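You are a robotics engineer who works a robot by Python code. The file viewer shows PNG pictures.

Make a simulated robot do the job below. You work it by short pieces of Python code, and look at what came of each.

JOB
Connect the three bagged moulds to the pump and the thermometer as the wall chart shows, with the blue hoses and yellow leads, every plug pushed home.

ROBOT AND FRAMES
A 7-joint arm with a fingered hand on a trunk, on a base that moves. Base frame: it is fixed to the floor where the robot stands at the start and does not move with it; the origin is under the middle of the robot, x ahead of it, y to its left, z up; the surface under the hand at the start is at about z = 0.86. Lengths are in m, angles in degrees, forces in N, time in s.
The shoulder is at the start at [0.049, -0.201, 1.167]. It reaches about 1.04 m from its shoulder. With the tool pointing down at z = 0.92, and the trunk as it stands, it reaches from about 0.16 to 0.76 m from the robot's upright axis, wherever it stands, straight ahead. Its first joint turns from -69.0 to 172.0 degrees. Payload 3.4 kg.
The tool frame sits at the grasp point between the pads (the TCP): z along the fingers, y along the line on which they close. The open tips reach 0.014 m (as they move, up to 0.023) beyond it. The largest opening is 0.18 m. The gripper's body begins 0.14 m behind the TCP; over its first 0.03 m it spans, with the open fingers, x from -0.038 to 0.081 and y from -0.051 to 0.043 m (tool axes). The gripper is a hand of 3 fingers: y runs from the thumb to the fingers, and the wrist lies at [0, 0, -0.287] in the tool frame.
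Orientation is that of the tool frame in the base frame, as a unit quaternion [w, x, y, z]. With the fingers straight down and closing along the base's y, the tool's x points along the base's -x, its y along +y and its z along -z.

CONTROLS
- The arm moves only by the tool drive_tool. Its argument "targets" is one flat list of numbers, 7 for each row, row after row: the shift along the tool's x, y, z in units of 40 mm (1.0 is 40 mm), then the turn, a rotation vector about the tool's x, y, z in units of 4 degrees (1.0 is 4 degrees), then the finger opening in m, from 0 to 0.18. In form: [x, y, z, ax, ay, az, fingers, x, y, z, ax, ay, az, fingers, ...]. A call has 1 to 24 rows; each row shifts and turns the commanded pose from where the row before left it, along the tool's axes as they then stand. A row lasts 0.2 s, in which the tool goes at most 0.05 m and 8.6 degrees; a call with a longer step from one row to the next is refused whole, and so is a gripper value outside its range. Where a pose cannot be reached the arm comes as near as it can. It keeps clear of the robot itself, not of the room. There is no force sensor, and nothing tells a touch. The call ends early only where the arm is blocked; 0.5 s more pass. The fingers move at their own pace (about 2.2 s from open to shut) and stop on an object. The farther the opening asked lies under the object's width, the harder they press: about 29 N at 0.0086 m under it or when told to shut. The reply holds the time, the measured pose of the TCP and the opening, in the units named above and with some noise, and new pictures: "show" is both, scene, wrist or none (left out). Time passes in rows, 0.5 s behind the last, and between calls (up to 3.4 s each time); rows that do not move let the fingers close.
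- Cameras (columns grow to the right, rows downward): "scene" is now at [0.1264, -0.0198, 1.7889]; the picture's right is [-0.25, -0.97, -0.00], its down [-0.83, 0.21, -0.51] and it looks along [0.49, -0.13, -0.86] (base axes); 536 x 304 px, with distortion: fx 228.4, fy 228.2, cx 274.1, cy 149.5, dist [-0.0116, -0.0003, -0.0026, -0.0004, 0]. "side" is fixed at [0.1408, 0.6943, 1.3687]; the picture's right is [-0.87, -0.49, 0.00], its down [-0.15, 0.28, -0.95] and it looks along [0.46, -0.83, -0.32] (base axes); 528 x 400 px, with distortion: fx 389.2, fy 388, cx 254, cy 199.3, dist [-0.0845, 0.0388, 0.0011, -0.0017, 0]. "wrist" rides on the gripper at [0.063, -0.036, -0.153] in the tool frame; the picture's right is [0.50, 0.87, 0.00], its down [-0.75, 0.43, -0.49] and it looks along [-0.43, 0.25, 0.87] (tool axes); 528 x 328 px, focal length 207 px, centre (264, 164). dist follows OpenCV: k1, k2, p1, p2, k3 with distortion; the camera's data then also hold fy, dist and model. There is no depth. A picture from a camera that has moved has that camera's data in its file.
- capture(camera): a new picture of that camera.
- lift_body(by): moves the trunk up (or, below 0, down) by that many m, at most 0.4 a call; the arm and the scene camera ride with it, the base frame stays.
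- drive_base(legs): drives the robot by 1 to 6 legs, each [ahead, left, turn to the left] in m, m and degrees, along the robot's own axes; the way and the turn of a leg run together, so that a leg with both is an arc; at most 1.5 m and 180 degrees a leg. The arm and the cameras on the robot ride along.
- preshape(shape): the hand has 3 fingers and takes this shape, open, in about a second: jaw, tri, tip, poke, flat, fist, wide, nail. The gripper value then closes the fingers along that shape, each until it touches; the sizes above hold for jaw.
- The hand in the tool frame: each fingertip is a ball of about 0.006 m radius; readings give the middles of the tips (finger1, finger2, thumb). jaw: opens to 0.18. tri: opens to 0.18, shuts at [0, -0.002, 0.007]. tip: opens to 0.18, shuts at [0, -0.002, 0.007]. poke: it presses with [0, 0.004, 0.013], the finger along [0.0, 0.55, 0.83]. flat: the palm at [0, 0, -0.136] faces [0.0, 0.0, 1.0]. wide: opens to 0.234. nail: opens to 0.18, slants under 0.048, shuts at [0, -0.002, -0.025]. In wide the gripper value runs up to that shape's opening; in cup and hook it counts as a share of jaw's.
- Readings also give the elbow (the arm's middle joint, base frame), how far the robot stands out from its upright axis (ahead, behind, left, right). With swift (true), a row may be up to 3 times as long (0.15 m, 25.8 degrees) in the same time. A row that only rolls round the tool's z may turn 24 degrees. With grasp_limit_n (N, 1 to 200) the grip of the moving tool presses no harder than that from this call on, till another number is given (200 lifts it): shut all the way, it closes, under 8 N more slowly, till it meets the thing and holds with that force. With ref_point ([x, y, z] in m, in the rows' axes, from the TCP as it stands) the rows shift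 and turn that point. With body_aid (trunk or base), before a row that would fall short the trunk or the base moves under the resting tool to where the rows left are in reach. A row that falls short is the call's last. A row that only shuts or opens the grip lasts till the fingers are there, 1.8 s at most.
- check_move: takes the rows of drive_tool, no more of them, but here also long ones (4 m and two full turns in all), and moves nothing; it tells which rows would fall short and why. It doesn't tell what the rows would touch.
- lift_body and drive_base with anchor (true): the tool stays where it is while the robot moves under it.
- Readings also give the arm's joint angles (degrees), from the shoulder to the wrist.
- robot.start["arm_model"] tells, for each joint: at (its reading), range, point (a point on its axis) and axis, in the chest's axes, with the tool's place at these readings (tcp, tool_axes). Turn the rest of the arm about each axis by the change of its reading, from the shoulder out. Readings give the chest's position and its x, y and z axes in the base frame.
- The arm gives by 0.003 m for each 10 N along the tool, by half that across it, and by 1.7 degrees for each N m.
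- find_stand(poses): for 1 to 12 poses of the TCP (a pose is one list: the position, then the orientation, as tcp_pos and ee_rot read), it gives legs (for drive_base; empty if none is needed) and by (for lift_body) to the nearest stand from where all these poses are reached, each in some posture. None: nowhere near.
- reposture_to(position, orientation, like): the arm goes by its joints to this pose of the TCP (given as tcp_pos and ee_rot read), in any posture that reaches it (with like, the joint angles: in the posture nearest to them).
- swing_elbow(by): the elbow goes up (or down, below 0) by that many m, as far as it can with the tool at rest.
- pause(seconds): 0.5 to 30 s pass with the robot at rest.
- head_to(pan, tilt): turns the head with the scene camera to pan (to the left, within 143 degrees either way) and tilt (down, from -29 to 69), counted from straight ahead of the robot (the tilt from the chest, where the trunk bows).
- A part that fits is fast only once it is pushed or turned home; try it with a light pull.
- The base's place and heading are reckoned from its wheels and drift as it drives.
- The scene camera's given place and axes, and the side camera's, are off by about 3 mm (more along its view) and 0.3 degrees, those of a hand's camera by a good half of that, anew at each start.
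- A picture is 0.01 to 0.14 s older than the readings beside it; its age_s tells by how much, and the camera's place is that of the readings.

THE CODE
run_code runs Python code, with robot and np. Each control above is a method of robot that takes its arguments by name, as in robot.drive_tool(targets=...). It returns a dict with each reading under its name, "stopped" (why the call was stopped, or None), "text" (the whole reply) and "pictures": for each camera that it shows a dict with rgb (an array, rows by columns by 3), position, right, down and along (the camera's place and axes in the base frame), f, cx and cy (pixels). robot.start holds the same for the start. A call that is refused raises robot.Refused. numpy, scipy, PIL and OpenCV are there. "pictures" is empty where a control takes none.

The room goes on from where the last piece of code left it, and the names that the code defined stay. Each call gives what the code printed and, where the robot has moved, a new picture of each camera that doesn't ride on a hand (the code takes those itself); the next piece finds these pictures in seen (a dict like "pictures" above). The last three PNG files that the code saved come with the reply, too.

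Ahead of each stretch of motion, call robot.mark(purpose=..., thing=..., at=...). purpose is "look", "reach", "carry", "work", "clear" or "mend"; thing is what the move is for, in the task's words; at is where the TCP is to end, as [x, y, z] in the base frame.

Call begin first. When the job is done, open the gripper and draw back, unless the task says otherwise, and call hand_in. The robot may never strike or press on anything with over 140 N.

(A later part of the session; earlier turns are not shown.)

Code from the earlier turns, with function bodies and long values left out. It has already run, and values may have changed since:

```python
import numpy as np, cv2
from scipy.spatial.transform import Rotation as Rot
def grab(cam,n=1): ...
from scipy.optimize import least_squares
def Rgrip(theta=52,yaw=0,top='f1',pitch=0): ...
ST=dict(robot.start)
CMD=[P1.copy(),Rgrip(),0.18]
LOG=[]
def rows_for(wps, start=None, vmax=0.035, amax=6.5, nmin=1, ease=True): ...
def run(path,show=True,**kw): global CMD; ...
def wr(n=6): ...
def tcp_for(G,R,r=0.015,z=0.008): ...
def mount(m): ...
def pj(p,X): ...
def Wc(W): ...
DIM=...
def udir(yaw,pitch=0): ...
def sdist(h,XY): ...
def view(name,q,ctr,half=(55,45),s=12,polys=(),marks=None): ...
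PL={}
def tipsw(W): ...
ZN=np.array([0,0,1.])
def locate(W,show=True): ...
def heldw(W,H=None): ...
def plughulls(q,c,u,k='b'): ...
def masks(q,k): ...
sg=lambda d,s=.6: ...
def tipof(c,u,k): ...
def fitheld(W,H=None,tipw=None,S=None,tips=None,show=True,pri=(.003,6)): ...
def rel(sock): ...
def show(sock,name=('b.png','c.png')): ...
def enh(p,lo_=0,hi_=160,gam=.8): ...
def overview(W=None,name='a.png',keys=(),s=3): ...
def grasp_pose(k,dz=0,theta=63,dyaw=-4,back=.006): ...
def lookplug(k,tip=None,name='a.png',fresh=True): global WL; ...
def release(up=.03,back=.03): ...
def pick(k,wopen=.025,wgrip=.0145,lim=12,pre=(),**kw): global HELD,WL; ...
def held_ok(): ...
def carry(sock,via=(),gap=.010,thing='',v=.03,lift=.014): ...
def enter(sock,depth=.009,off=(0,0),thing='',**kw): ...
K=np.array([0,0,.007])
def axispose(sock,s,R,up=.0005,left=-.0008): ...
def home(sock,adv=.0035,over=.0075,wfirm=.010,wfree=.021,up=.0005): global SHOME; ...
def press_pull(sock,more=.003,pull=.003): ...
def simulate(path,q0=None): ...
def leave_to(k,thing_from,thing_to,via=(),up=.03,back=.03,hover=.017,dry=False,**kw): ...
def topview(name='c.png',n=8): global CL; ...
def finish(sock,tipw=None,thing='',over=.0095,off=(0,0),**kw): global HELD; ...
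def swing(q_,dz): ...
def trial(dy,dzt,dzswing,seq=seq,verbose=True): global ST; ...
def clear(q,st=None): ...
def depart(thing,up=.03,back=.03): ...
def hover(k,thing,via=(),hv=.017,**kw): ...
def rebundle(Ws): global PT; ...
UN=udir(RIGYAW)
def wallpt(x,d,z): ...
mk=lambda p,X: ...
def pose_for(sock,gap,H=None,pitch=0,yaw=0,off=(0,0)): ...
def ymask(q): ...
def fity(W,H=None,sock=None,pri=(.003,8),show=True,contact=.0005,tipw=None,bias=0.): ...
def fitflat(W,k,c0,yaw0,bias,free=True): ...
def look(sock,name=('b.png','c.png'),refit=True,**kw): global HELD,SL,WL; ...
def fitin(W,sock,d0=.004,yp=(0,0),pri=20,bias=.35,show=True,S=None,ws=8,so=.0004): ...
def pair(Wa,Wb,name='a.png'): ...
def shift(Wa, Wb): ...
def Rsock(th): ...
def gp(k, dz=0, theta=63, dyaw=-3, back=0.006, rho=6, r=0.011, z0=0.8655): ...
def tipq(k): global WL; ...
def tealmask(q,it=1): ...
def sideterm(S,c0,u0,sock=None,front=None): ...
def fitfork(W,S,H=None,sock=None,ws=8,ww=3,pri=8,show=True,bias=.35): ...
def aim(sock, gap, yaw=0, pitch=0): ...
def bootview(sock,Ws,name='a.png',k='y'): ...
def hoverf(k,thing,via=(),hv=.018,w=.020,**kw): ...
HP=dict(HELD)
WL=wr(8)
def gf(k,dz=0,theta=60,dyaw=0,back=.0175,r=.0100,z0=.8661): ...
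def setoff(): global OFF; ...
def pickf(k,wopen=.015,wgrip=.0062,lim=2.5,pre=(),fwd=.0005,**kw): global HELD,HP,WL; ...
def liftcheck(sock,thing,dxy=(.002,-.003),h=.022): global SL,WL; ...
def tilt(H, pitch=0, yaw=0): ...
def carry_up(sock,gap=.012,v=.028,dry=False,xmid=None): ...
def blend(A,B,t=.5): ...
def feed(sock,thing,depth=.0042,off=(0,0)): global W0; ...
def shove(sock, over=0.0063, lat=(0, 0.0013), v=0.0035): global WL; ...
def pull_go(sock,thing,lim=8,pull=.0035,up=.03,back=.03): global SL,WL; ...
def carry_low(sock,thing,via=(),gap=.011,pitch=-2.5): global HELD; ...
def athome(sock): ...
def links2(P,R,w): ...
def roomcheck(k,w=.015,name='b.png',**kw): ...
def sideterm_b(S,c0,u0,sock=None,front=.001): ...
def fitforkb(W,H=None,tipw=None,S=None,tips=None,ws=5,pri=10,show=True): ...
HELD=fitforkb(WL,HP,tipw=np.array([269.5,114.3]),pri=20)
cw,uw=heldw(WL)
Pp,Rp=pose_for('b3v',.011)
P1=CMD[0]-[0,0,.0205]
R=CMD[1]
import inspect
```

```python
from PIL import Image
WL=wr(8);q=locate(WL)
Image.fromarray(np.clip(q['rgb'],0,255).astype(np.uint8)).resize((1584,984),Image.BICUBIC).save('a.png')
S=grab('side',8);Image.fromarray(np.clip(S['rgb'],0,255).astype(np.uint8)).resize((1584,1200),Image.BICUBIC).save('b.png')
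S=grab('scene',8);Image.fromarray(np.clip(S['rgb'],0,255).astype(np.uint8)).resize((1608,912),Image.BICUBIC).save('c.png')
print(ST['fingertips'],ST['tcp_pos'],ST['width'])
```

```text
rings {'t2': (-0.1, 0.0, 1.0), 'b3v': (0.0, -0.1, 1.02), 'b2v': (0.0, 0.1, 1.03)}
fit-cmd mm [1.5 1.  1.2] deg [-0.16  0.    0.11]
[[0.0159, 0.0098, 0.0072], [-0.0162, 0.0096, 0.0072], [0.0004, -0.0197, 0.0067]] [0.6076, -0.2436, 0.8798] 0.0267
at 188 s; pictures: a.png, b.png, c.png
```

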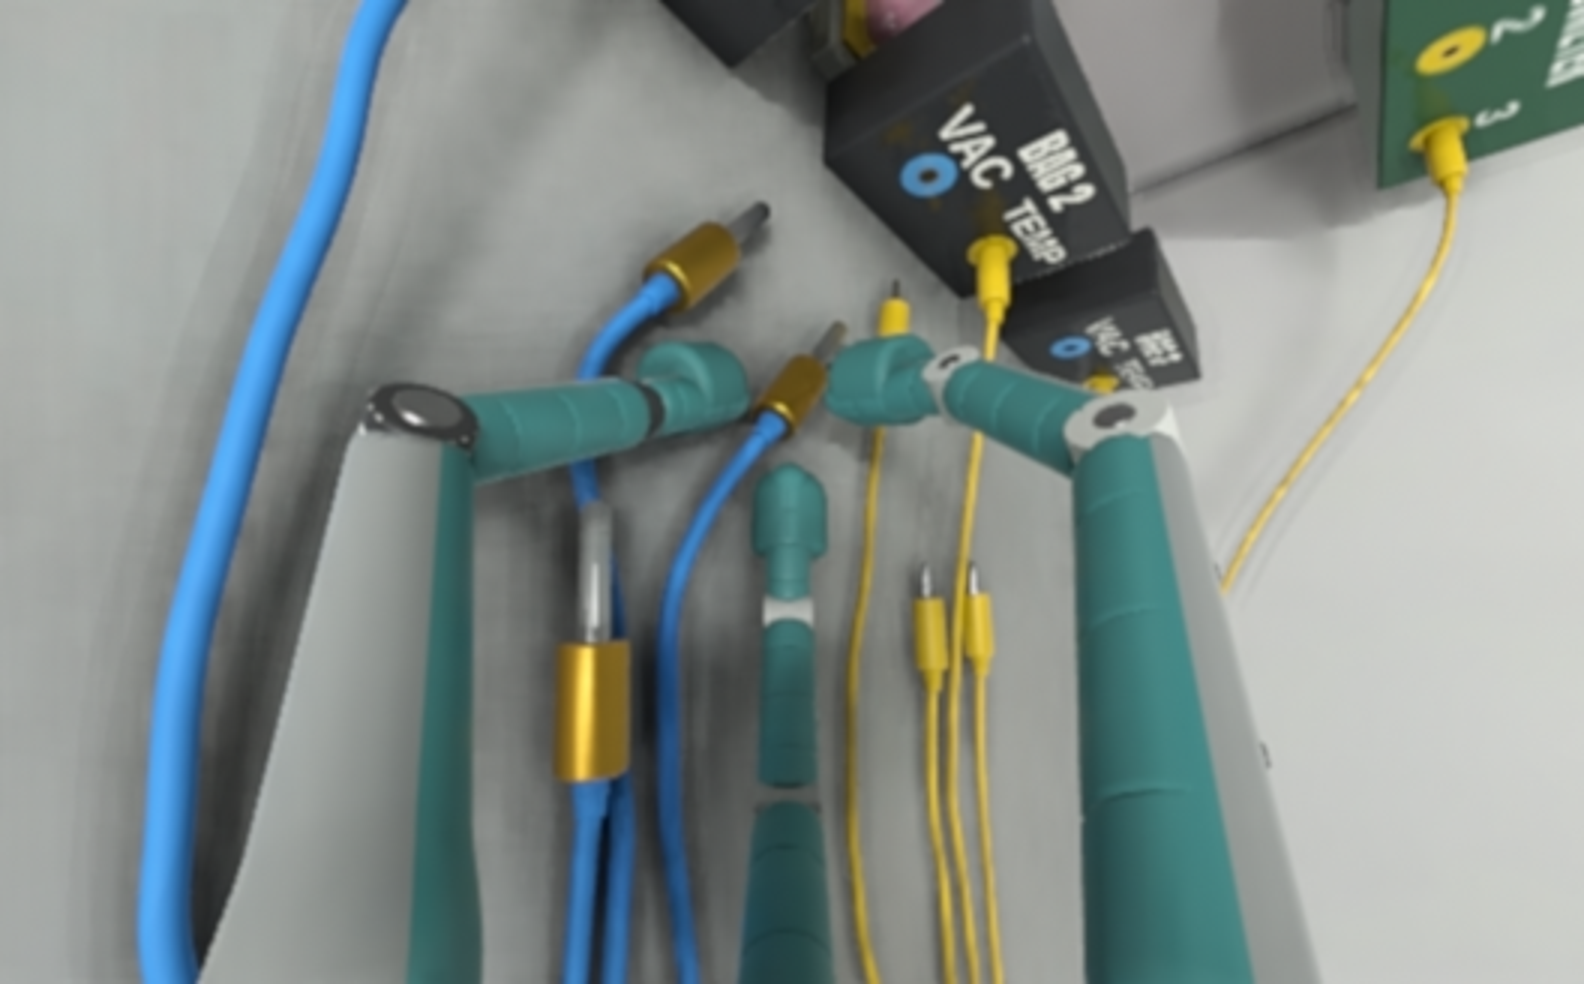

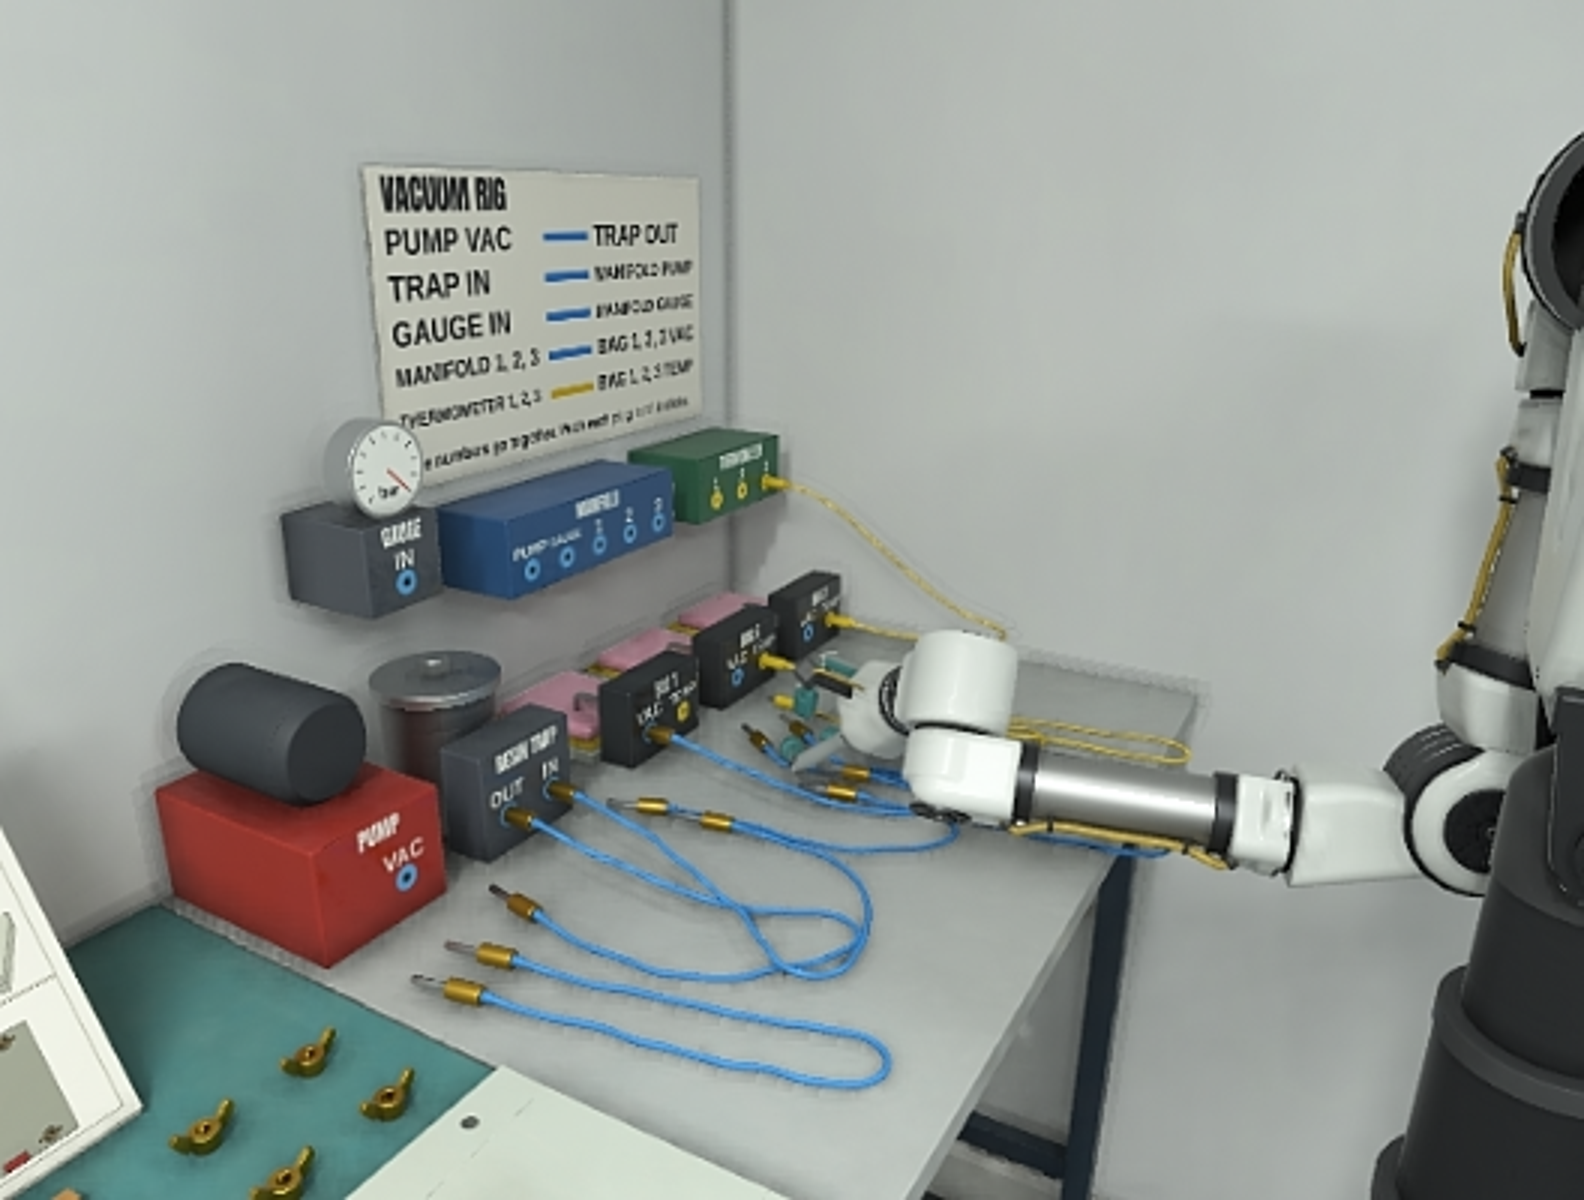

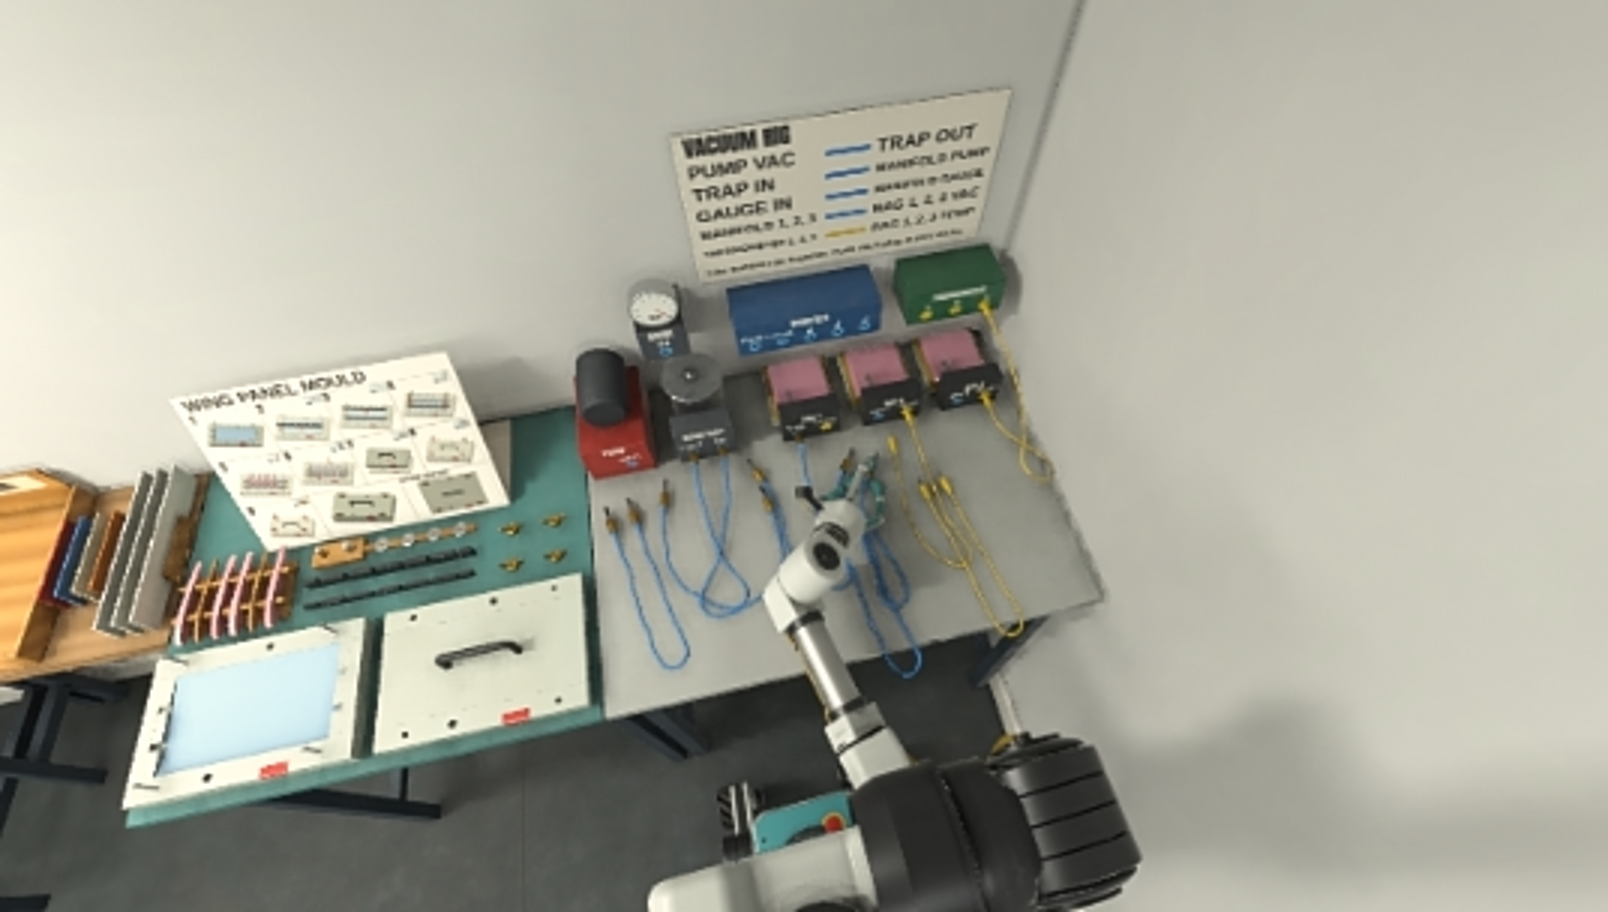

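```python
lookplug('F1',fresh=False)
Pg,Rg=grasp_pose('F1');print(Pg,CMD[0],Pg-CMD[0])
robot.mark(purpose='mend',thing='blue hose plug for BAG 3 VAC',at=Pg.tolist())
ok=pick('F1',pre=[(Pg+[0,0,.0045],Rg,.027,.009)]);print(ok);tipq('F1')
```

```text
F1 (array([ 0.6288, -0.2581,  0.8671]), np.float64(-36.37202124203335)) moved mm [ 0. -0.  0.]
a.png box (214, 83, 324, 167) s 11
[ 0.6218 -0.2533  0.8747] [ 0.6068 -0.2445  0.8779] [ 0.015  -0.0088 -0.0032]
t 188.9 stop None tcp [0.6233, -0.2518, 0.8784] err mm [1.5 1.5 3.7] deg [0.1 0.1 0.2] w 0.0238 
   q [3.4, -8.6, -12.5, 83.7, -65.9, -57.4, 132.6] elb [0.0726, -0.136, 0.991] tips [[0.0159, 0.0098, 0.0072], [-0.0149, 0.0097, 0.0068], [0.0005, -0.0183, 0.0068]]
hand stands high
F1 (array([ 0.6314, -0.2605,  0.8671]), np.float64(-36.301157965245295)) moved mm [ 2.6 -2.4  0. ]
a.png box (208, 93, 318, 177) s 11
False
rings {'t2': (-0.1, 0.1, 1.01), 'b3v': (0.1, -0.0, 1.0), 'b2v': (-0.0, -0.0, 1.02)}
fit-cmd mm [1.4 1.2 3.4] deg [0.1  0.11 0.1 ]
along [  3.4 -10.2  -8.3] left [  0.4 -14.   17.9] z [891.4 867.8 867.3]
a.png box (225, 100, 305, 170) s 12
at 189 s; pictures: scene, side, a.png
```

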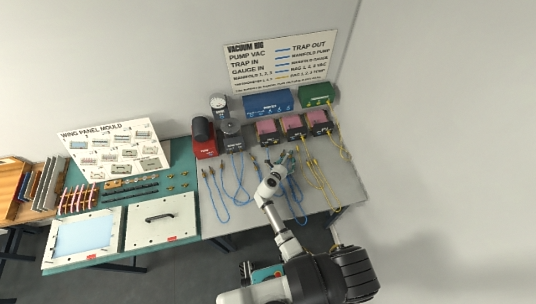

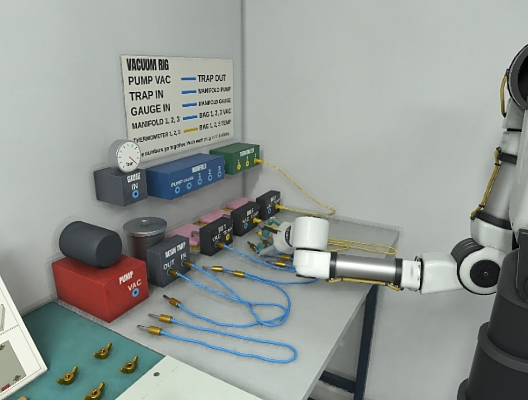

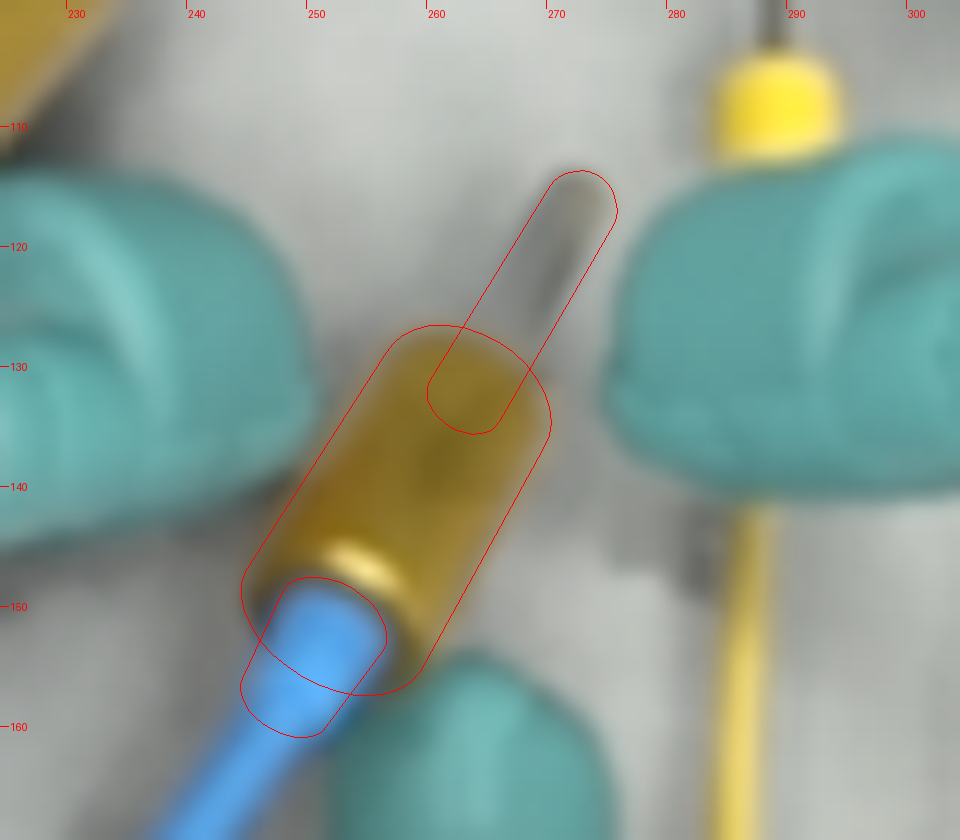

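```python
c,yaw=PL['F1'];u=udir(yaw);v=np.cross(ZN,u)
P1=CMD[0]+u*.0032+v*.0014+ZN*.0008;Rg=CMD[1]
run([(P1,Rg,.025),(P1,Rg,.025),(P1-ZN*.0004,Rg,.0145),(P1-ZN*.0004,Rg,.0145)],grasp_limit_n=12)
lookplug('F1');tipq('F1')
P,R=WL['fit'];c,yaw=PL['F1'];HELD=dict(c=R.T@(c-P),u=R.T@udir(yaw),k='b');print(HELD,held_ok())
```

```text
t 190.5 stop None tcp [0.6271, -0.2541, 0.8761] err mm [ 1.8 -0.   1. ] deg [0.2 0.3 0. ] w 0.0159 
   q [3.9, -8.5, -12.3, 83.1, -65.7, -57.2, 132.7] elb [0.078, -0.1367, 0.9954] tips [[0.0056, 0.0037, 0.0045], [-0.0102, 0.0079, 0.0069], [-0.0002, -0.0129, 0.0066]]
F1 (array([ 0.6336, -0.26  ,  0.8671]), np.float64(-35.51879122472579)) moved mm [2.2 0.5 0. ]
a.png box (209, 94, 319, 178) s 11
rings {'t2': (0.0, 0.1, 1.0), 'b3v': (0.1, 0.0, 0.99), 'b2v': (-0.1, 0.0, 1.02)}
fit-cmd mm [1.8 0.5 1. ] deg [0.12 0.23 0.07]
along [-2.  -6.2 -5.3] left [  0.4 -10.8  12.2] z [880.  868.6 867.2]
a.png box (225, 100, 305, 170) s 12
{'c': array([-0.0036, -0.0013,  0.0122]), 'u': array([0.437 , 0.156 , 0.8859]), 'k': 'b'} True
at 191 s; pictures: scene, side, a.png
```

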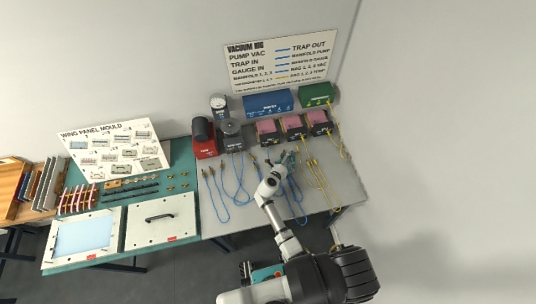

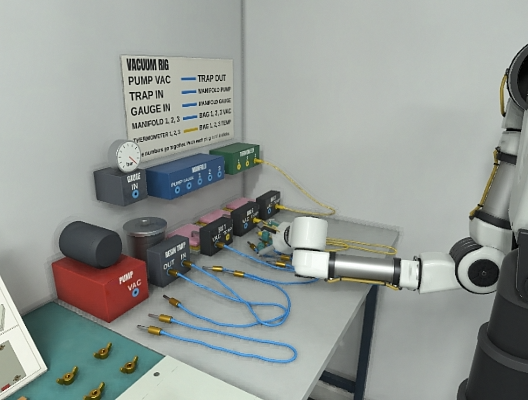

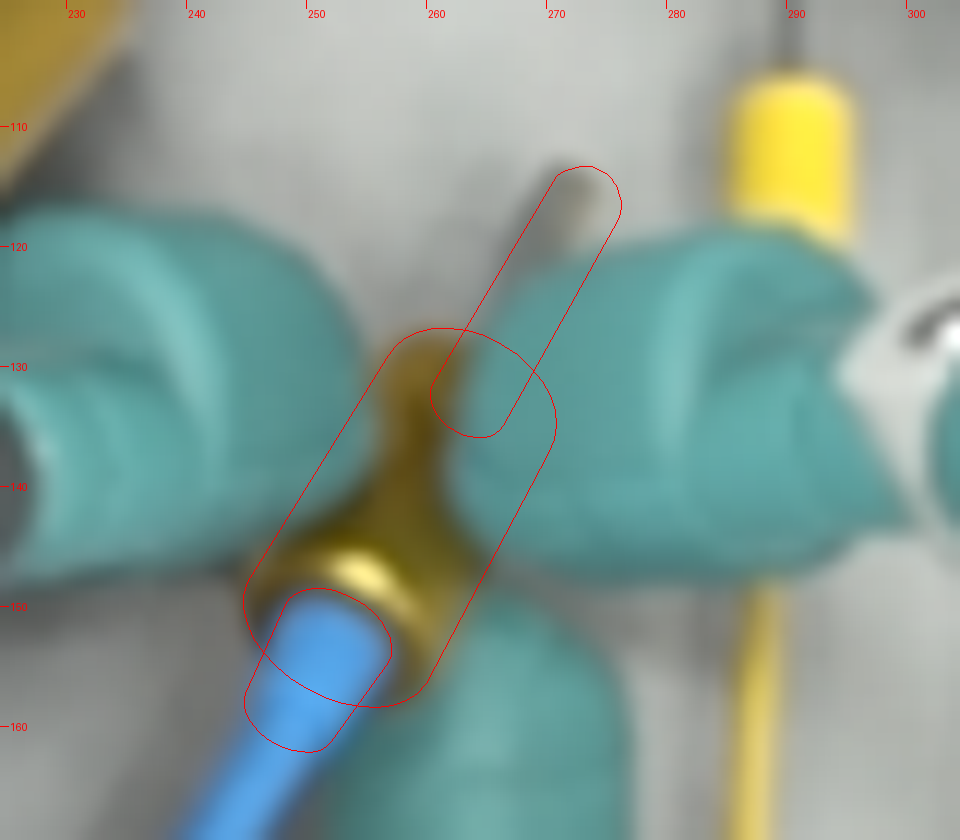

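```python
for i,W in enumerate(LOG):
    s=W['st']
    if 'fit' in W and s['clock']<112 or i>len(LOG)-8:
        t=tipsw(W) if 'fit' in W else np.zeros((3,3))
        print(i,s['clock'],np.round(s['tcp_pos'],3),'cmdw',W['cmd'][2],'w',s['width'],(np.array(s['fingertips'])*1e3).round(1).tolist(),(t[:,2]*1e3).round(1))
```

```text
0 11.1 [0.635 0.072 0.905] cmdw 0.03 w 0.0289 [[18.3, 10.3, 7.3], [-18.5, 10.4, 6.6], [-0.1, -21.6, 7.4]] [919.  892.5 891.9]
1 12.4 [0.634 0.075 0.879] cmdw 0.03 w 0.029 [[18.4, 11.0, 6.7], [-18.5, 10.4, 6.6], [-0.1, -21.6, 7.4]] [894.4 867.1 866.6]
2 13.7 [0.634 0.075 0.879] cmdw 0.01 w 0.0129 [[1.2, -1.4, 2.1], [-1.6, 8.1, 3.8], [0.4, -8.0, 5.3]] [878.9 880.  873.9]
3 14.8 [0.634 0.074 0.88 ] cmdw 0.03 w 0.0318 [[18.0, 10.4, 7.9], [-17.7, 11.5, 6.3], [0.3, -20.0, 5.5]] [892.6 867.7 868. ]
4 16.4 [0.633 0.073 0.877] cmdw 0.0 w 0.0146 [[8.2, 5.3, 6.5], [-12.3, 8.9, 6.7], [0.3, -13.8, 7.8]] [881.3 867.4 866.5]
5 18.5 [0.674 0.058 0.905] cmdw 0.0 w 0.0 [[3.1, 3.3, 7.0], [-6.0, 3.0, 7.9], [0.1, -4.0, 8.0]] [904.4 897.  898.5]
6 21.2 [0.632 0.071 0.876] cmdw 0.0145 w 0.0163 [[6.5, 3.6, 3.8], [-7.9, 8.8, 6.9], [-0.6, -11.5, 6.1]] [880.2 869.9 866.9]
7 22.9 [0.636 0.071 0.89 ] cmdw 0.0145 w 0.0174 [[8.3, 4.1, 4.7], [-12.6, 6.7, 7.6], [-0.7, -14.4, 6.3]] [896.  879.7 880.1]
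8 24.6 [0.677 0.057 0.904] cmdw 0.0145 w 0.016 [[8.3, 4.1, 4.7], [-11.3, 8.1, 6.7], [0.0, -12.9, 6.4]] [909.9 895.5 895. ]
9 26.5 [0.697 0.058 0.902] cmdw 0.0145 w 0.0154 [[6.7, 4.0, 5.2], [-11.3, 8.1, 6.7], [0.0, -12.9, 6.4]] [907.6 895.  894.5]
10 28.4 [0.721 0.058 0.902] cmdw 0.0145 w 0.0139 [[6.7, 4.0, 5.2], [-9.2, 7.0, 5.5], [-0.1, -10.9, 6.3]] [906.5 895.6 894.3]
11 32.7 [0.681 0.056 0.898] cmdw 0.006 w 0.0092 [[5.1, 3.2, 5.6], [-7.3, 4.0, 6.5], [0.3, -8.7, 6.2]] [901.9 892.3 892.6]
12 34.2 [0.688 0.058 0.902] cmdw 0.006 w 0.01 [[2.0, 2.1, 3.3], [-9.7, 4.6, 5.7], [0.3, -8.7, 6.2]] [902.2 893.2 894.8]
13 35.7 [0.69  0.057 0.902] cmdw 0.006 w 0.0094 [[1.4, 1.4, 2.7], [-9.8, 5.1, 7.0], [-0.3, -6.8, 5.8]] [902.1 893.1 895.7]
14 37.2 [0.69  0.059 0.903] cmdw 0.006 w 0.0095 [[-0.6, 0.1, 2.6], [-9.4, 4.7, 7.3], [-0.1, -5.5, 5.3]] [901.1 894.2 897.7]
15 39.2 [0.702 0.057 0.898] cmdw 0.028 w 0.0267 [[17.8, 10.0, 8.6], [-18.3, 11.2, 6.7], [-0.3, -19.8, 7.4]] [913.1 886.7 886.4]
16 41.3 [0.703 0.057 0.901] cmdw 0.011 w 0.0155 [[8.8, 5.4, 5.7], [-11.5, 5.7, 6.1], [0.0, -11.0, 5.9]] [906.5 890.8 892.3]
17 42.4 [0.711 0.056 0.899] cmdw 0.011 w 0.0156 [[8.8, 5.4, 5.7], [-10.8, 5.3, 5.7], [0.9, -11.8, 6.3]] [906.6 891.4 892.5]
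18 43.4 [0.716 0.058 0.9  ] cmdw 0.011 w 0.0153 [[8.9, 5.6, 6.1], [-10.8, 5.3, 5.7], [0.9, -11.8, 6.3]] [906.6 891.4 892.5]
19 44.5 [0.716 0.058 0.901] cmdw 0.011 w 0.0167 [[5.3, 4.8, 4.6], [-12.8, 6.1, 5.5], [0.4, -11.3, 6.0]] [905.3 891.5 893.7]
20 46.0 [0.716 0.059 0.9  ] cmdw 0.011 w 0.0165 [[6.7, 5.3, 4.9], [-12.0, 6.0, 6.1], [0.4, -11.3, 6.0]] [906.  891.4 893.2]
21 49.6 [0.531 0.02  0.892] cmdw 0.028 w 0.0294 [[16.9, 10.0, 7.3], [-18.0, 10.0, 6.7], [0.1, -20.7, 6.9]] [906.9 880.2 880.4]
22 52.0 [0.53  0.02  0.878] cmdw 0.0145 w 0.0095 [[4.0, -0.2, 3.6], [1.6, 8.5, 3.8], [0.7, -8.3, 6.0]] [879.4 881.3 872.1]
23 55.1 [0.606 0.019 0.879] cmdw 0.026 w 0.026 [[16.1, 9.9, 7.1], [-16.3, 10.1, 7.4], [0.6, -18.8, 6.6]] [892.7 867.6 868.2]
24 58.1 [0.558 0.016 0.874] cmdw 0.0145 w 0.016 [[5.7, 2.8, 5.4], [-9.2, 9.0, 7.1], [0.1, -12.4, 5.2]] [878.3 868.7 867.3]
25 61.3 [0.673 0.005 0.903] cmdw 0.0145 w 0.0137 [[10.0, 5.6, 7.2], [-11.8, 9.1, 7.0], [0.5, -12.9, 8.0]] [910.3 895.1 894.4]
26 62.9 [0.691 0.004 0.904] cmdw 0.0145 w 0.0136 [[10.0, 5.6, 7.2], [-13.0, 9.1, 7.8], [0.5, -12.9, 8.0]] [910.8 894.5 895.1]
27 66.5 [0.717 0.002 0.901] cmdw 0.01 w 0.0157 [[7.9, 4.9, 5.2], [-11.2, 5.9, 7.1], [0.1, -11.4, 5.8]] [906.6 891.5 893.3]
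28 67.2 [0.718 0.003 0.9  ] cmdw 0.01 w 0.0156 [[7.9, 4.9, 5.2], [-11.2, 5.9, 7.1], [0.1, -11.4, 5.8]] [906.7 891.7 893.4]
29 68.2 [0.717 0.002 0.901] cmdw 0.01 w 0.0154 [[9.0, 5.3, 6.8], [-9.7, 6.8, 6.6], [0.1, -11.4, 5.8]] [906.5 892.9 892.9]
30 72.1 [ 0.661 -0.102  0.893] cmdw 0.028 w 0.0289 [[17.8, 9.9, 7.7], [-16.8, 9.7, 8.2], [0.5, -20.0, 6.9]] [906.4 879.4 880.2]
31 74.6 [ 0.663 -0.104  0.876] cmdw 0.0145 w 0.0174 [[5.6, 3.2, 4.4], [-9.7, 8.2, 6.1], [0.2, -13.4, 6.0]] [878.8 868.4 866.5]
32 78.0 [ 0.67  -0.143  0.898] cmdw 0.0145 w 0.0168 [[6.7, 4.1, 5.1], [-11.3, 7.4, 5.9], [-0.2, -13.6, 7.5]] [902.3 889.4 888. ]
33 79.9 [ 0.689 -0.142  0.899] cmdw 0.0145 w 0.0156 [[5.8, 2.1, 5.1], [-10.7, 7.6, 6.9], [-0.2, -13.6, 7.5]] [902.5 891.5 889.9]
34 83.3 [ 0.715 -0.142  0.895] cmdw 0.01 w 0.0174 [[7.2, 6.0, 5.1], [-11.1, 5.7, 6.1], [-0.5, -10.6, 5.4]] [901.  886.4 887.6]
35 83.9 [ 0.716 -0.142  0.895] cmdw 0.01 w 0.0174 [[7.2, 6.0, 5.1], [-11.1, 5.7, 6.1], [-0.5, -10.6, 5.4]] [901.  886.4 887.6]
36 85.4 [ 0.715 -0.142  0.894] cmdw 0.01 w 0.017 [[9.3, 5.3, 5.3], [-10.5, 5.9, 6.5], [-0.5, -10.6, 5.4]] [901.8 886.3 887.2]
37 92.4 [ 0.629 -0.432  0.89 ] cmdw 0.026 w 0.0259 [[16.1, 10.1, 6.7], [-17.1, 9.7, 7.4], [0.8, -19.8, 7.6]] [905.4 879.3 879.8]
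38 94.8 [ 0.63  -0.434  0.875] cmdw 0.012 w 0.0129 [[4.4, 2.3, 4.3], [-7.3, 8.5, 5.8], [-0.1, -11.6, 6.1]] [877.  870.1 866.6]
39 94.8 [ 0.63  -0.434  0.875] cmdw 0.012 w 0.0129 [[4.4, 2.3, 4.3], [-7.3, 8.5, 5.8], [-0.1, -11.6, 6.1]] [877.  870.1 866.6]
40 98.6 [ 0.68  -0.513  0.9  ] cmdw 0.012 w 0.0145 [[9.8, 6.0, 6.6], [-10.9, 6.9, 7.2], [-0.3, -12.4, 7.1]] [906.8 894.2 888.2]
41 100.4 [ 0.696 -0.514  0.902] cmdw 0.012 w 0.0113 [[9.8, 6.0, 6.6], [-10.0, 5.5, 7.1], [-0.6, -12.0, 6.6]] [908.4 895.8 890.5]
42 102.3 [ 0.688 -0.516  0.891] cmdw 0.027 w 0.0266 [[16.8, 10.2, 7.3], [-17.6, 10.6, 7.7], [0.0, -19.7, 6.8]] [904.2 883.4 874.9]
43 103.9 [ 0.689 -0.515  0.891] cmdw 0.0105 w 0.0098 [[4.6, 1.9, 5.1], [-5.8, 5.2, 5.7], [0.4, -9.6, 6.4]] [892.4 887.9 881.8]
44 106.5 [ 0.684 -0.512  0.887] cmdw 0.025 w 0.0256 [[16.3, 9.6, 6.6], [-14.7, 12.6, 6.0], [-0.2, -19.0, 7.2]] [902.3 880.  876.3]
45 109.0 [ 0.683 -0.527  0.892] cmdw 0.025 w 0.0247 [[16.3, 9.6, 6.6], [-15.9, 9.8, 7.2], [-0.2, -19.0, 7.2]] [906.  881.1 880.3]
46 111.3 [ 0.68  -0.525  0.875] cmdw 0.012 w 0.011 [[4.9, 3.0, 5.3], [-8.2, 7.5, 7.0], [0.3, -10.7, 6.9]] [878.  869.1 867.6]
89 185.8 [ 0.607 -0.245  0.897] cmdw 0.0072 w 0.0088 [[4.5, 3.2, 4.5], [-7.9, 5.3, 6.6], [0.7, -9.0, 5.5]] [899.1 889.7 890.5]
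90 187.5 [ 0.608 -0.244  0.88 ] cmdw 0.025 w 0.0267 [[15.9, 9.8, 7.2], [-16.2, 9.6, 7.2], [0.4, -19.7, 6.7]] [891.7 867.6 867.5]
91 187.5 [ 0.608 -0.244  0.88 ] cmdw 0.025 w 0.0267 [[15.9, 9.8, 7.2], [-16.2, 9.6, 7.2], [0.4, -19.7, 6.7]] [891.7 867.6 867.5]
92 188.9 [ 0.623 -0.252  0.878] cmdw 0.025 w 0.0238 [[15.9, 9.8, 7.2], [-14.9, 9.7, 6.8], [0.5, -18.3, 6.8]] [891.4 867.8 867.3]
93 188.9 [ 0.623 -0.252  0.878] cmdw 0.025 w 0.0238 [[15.9, 9.8, 7.2], [-14.9, 9.7, 6.8], [0.5, -18.3, 6.8]] [891.4 867.8 867.3]
94 190.5 [ 0.627 -0.254  0.876] cmdw 0.0145 w 0.0159 [[5.6, 3.7, 4.5], [-10.2, 7.9, 6.9], [-0.2, -12.9, 6.6]] [880.  868.6 867.2]
95 190.5 [ 0.627 -0.254  0.876] cmdw 0.0145 w 0.0159 [[5.6, 3.7, 4.5], [-10.2, 7.9, 6.9], [-0.2, -12.9, 6.6]] [880.  868.6 867.2]
at 191 s; pictures: none, as the robot has not moved
```

```python
Pp,Rp=pose_for('b3v',.010)
from scipy.spatial.transform import Slerp
sl=Slerp([0,1],Rot.from_matrix([CMD[1],Rp]));S_=lambda t:sl([t]).as_matrix()[0];w=CMD[2]
via=[(np.array([.632,-.285,.912]),S_(.2),w,.022),(np.array([.638,-.35,.922]),S_(.55),w,.028),(np.array([.645,-.42,.915]),S_(.9),w,.028)]
path=rows_for([(CMD[0]+[0,0,.014],CMD[1],w,.006)]+via+[(Pp-UN*.015+ZN*.002,Rp,w,.025),(Pp,Rp,w,.012)])
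cs=[clear(x) for x in simulate(path)];print(Pp,cs[-1],min(c['ymin'] for c in cs),min(c['low'] for c in cs))
if min(c['ymin'] for c in cs)>-.556:
    print(carry('b3v',via=via,thing='blue hose plug for BAG 3 VAC',v=.025))
```

```text
[ 0.6628 -0.4595  0.9002] {'low': 0.083, 'ymin': -0.495, 'elbow': array([ 0.04, -0.41,  1.05]), 'q': array([ -1.,  34.,  -9.,  94.,   4., -28.,  94.])} -0.495 0.037
t 194.7 stop None tcp [0.6645, -0.4607, 0.9008] err mm [ 1.7 -0.6  0.6] deg [ 0.1 -0.2 -0.1] w 0.0163 
   q [-1.3, 34.0, -8.7, 93.9, 3.1, -28.2, 94.3] elb [0.0455, -0.4126, 1.0457] tips [[0.0067, 0.0049, 0.0057], [-0.0103, 0.0081, 0.0071], [-0.0002, -0.0143, 0.0072]]
rings {'b3v': (-0.1, -0.0, 1.01)}
fit-cmd mm [1.8 0.4 0.5] deg [ 0.13 -0.19 -0.04]
held dx mm [-2.   0.9  0.8] yaw,pitch [-2.9  2.7] tipdist [12.9 12.1 12.5] tool c [-3.5 -2.1 10.1] u [0.449 0.221 0.866]
tip-socket mm: along -10.3 left -1.5 up 3.5 | yaw -2.9 pitch 2.9
b.png box (228, 98, 308, 168) s 14
c.png box (250, 192, 306, 228) s 20
a.png box (257, 106, 293, 136) s 26
True
at 195 s; pictures: scene, side, b.png, c.png, a.png
```

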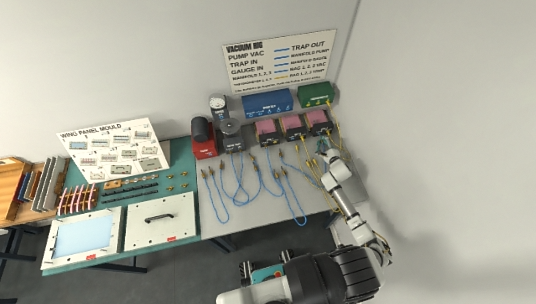

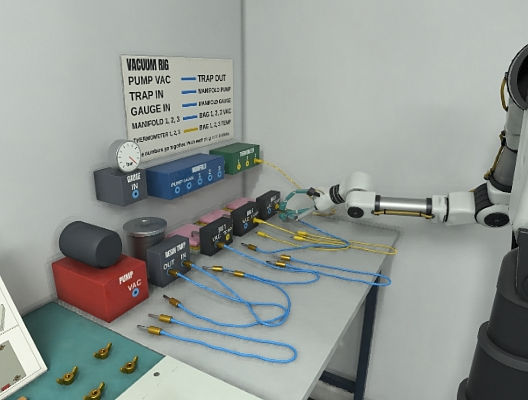

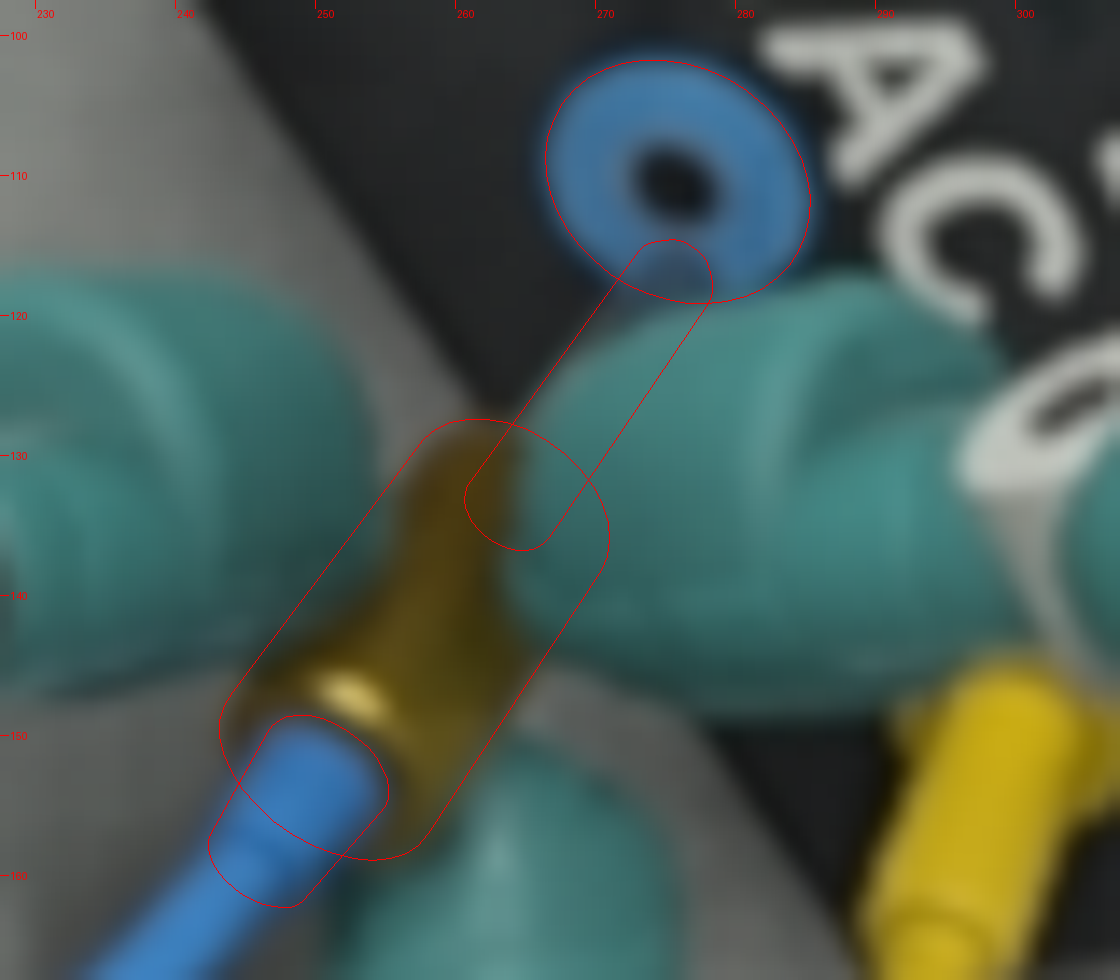

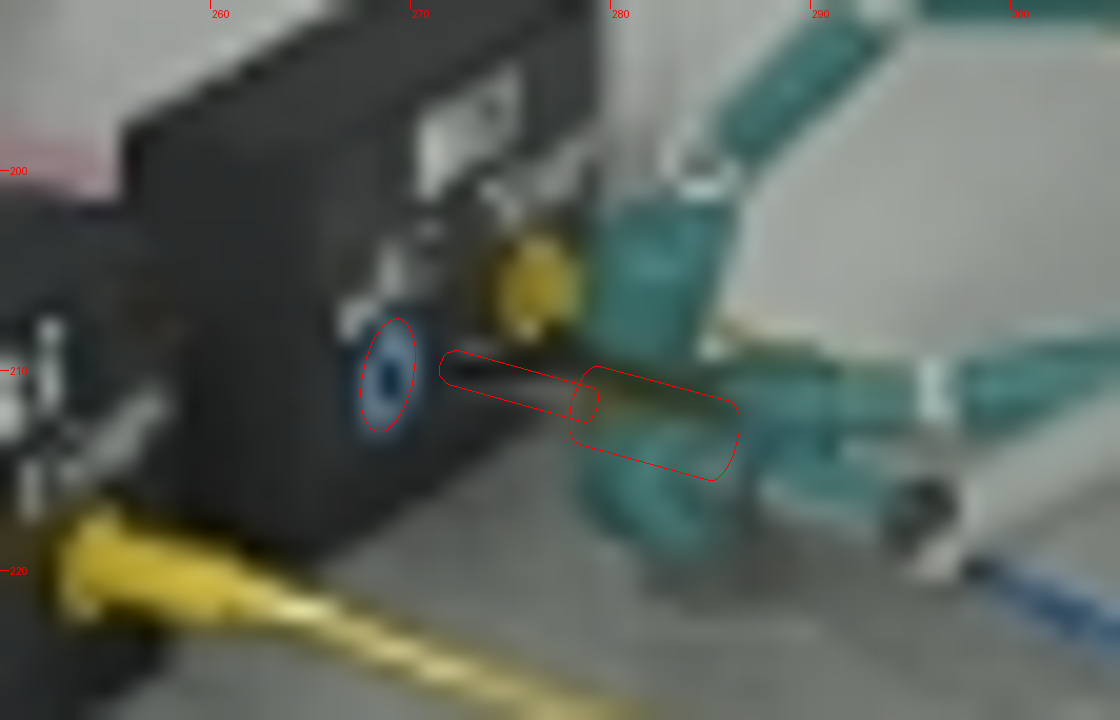

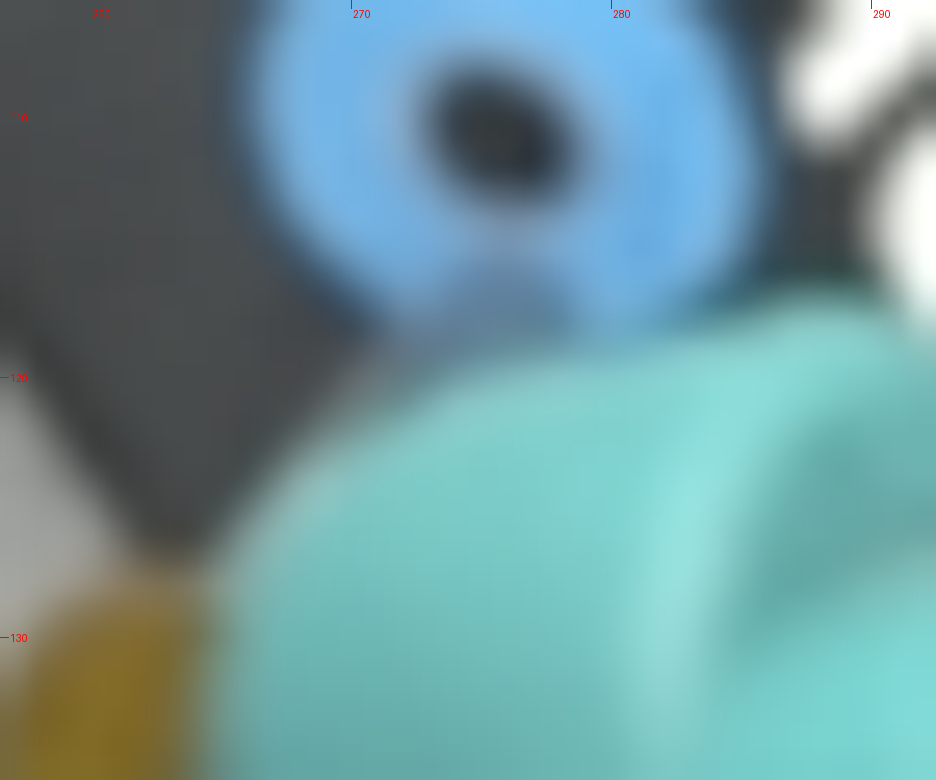

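```python
print(finish('b3v',tipw=(275.7,117.2),thing='blue hose plug for BAG 3 VAC'))
```

```text
held dx mm [-0.2  0.2  0.4] yaw,pitch [0.2 0.7] tipdist [12.5 12.3 12.3] tool c [-3.2 -2.1  9.7] u [0.46  0.223 0.86 ]
tip-socket mm: along -10.5 left -1.1 up 4.4 | yaw -2.7 pitch 3.6
t 196.5 stop None tcp [0.6851, -0.4609, 0.899] err mm [ 0.6  0.8 -0.2] deg [ 0.1  0.2 -0. ] w 0.0162 
   q [4.5, 40.5, -15.8, 91.3, 11.4, -30.0, 93.8] elb [0.0723, -0.4462, 1.0762] tips [[0.0067, 0.0049, 0.0057], [-0.0103, 0.0081, 0.0071], [0.0, -0.0128, 0.0072]]
fit-cmd mm [0.5 0.8 0.3] deg [0.09 0.12 0.03]
held dx mm [ 1.  -0.5 -0.8] yaw,pitch [0.3 1.1] tipdist [13.3 11.8 11.5] tool c [-3.6 -1.8 11. ] u [0.476 0.226 0.85 ]
tip-socket mm: along 10.4 left 0.2 up -0.1 | yaw 0.3 pitch 0.9
b.png box (228, 98, 308, 168) s 14
c.png box (250, 192, 306, 228) s 20
t 200.0 stop None tcp [0.713, -0.4624, 0.8999] err mm [-3.4  0.2  4.6] deg [ 0.  0. -0.] w 0.0123 
   q [10.2, 39.1, -18.5, 85.7, 13.4, -29.1, 91.5] elb [0.1066, -0.4358, 1.0744] tips [[0.0052, -0.0013, 0.0042], [-0.0001, 0.0045, 0.0023], [0.0002, -0.0119, 0.0062]]
fit-cmd mm [-2.5  1.   4.8] deg [ 0.03 -0.04 -0.05]
depth mm wrist 19.8 side 35.5 | tips along [-4.9 -7.7 -7.9]
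b.png box (202, 119, 292, 195) s 12
c.png box (250, 192, 306, 228) s 18
hand s -4.6, expected at home -11.6
tips (along,left,up) mm
 [[-4.9  3.9 10. ]
 [-7.7 -3.7  9.5]
 [-7.9 10.7  0.7]]
NOT HOME
False
at 200 s; pictures: scene, side, b.png, c.png
```

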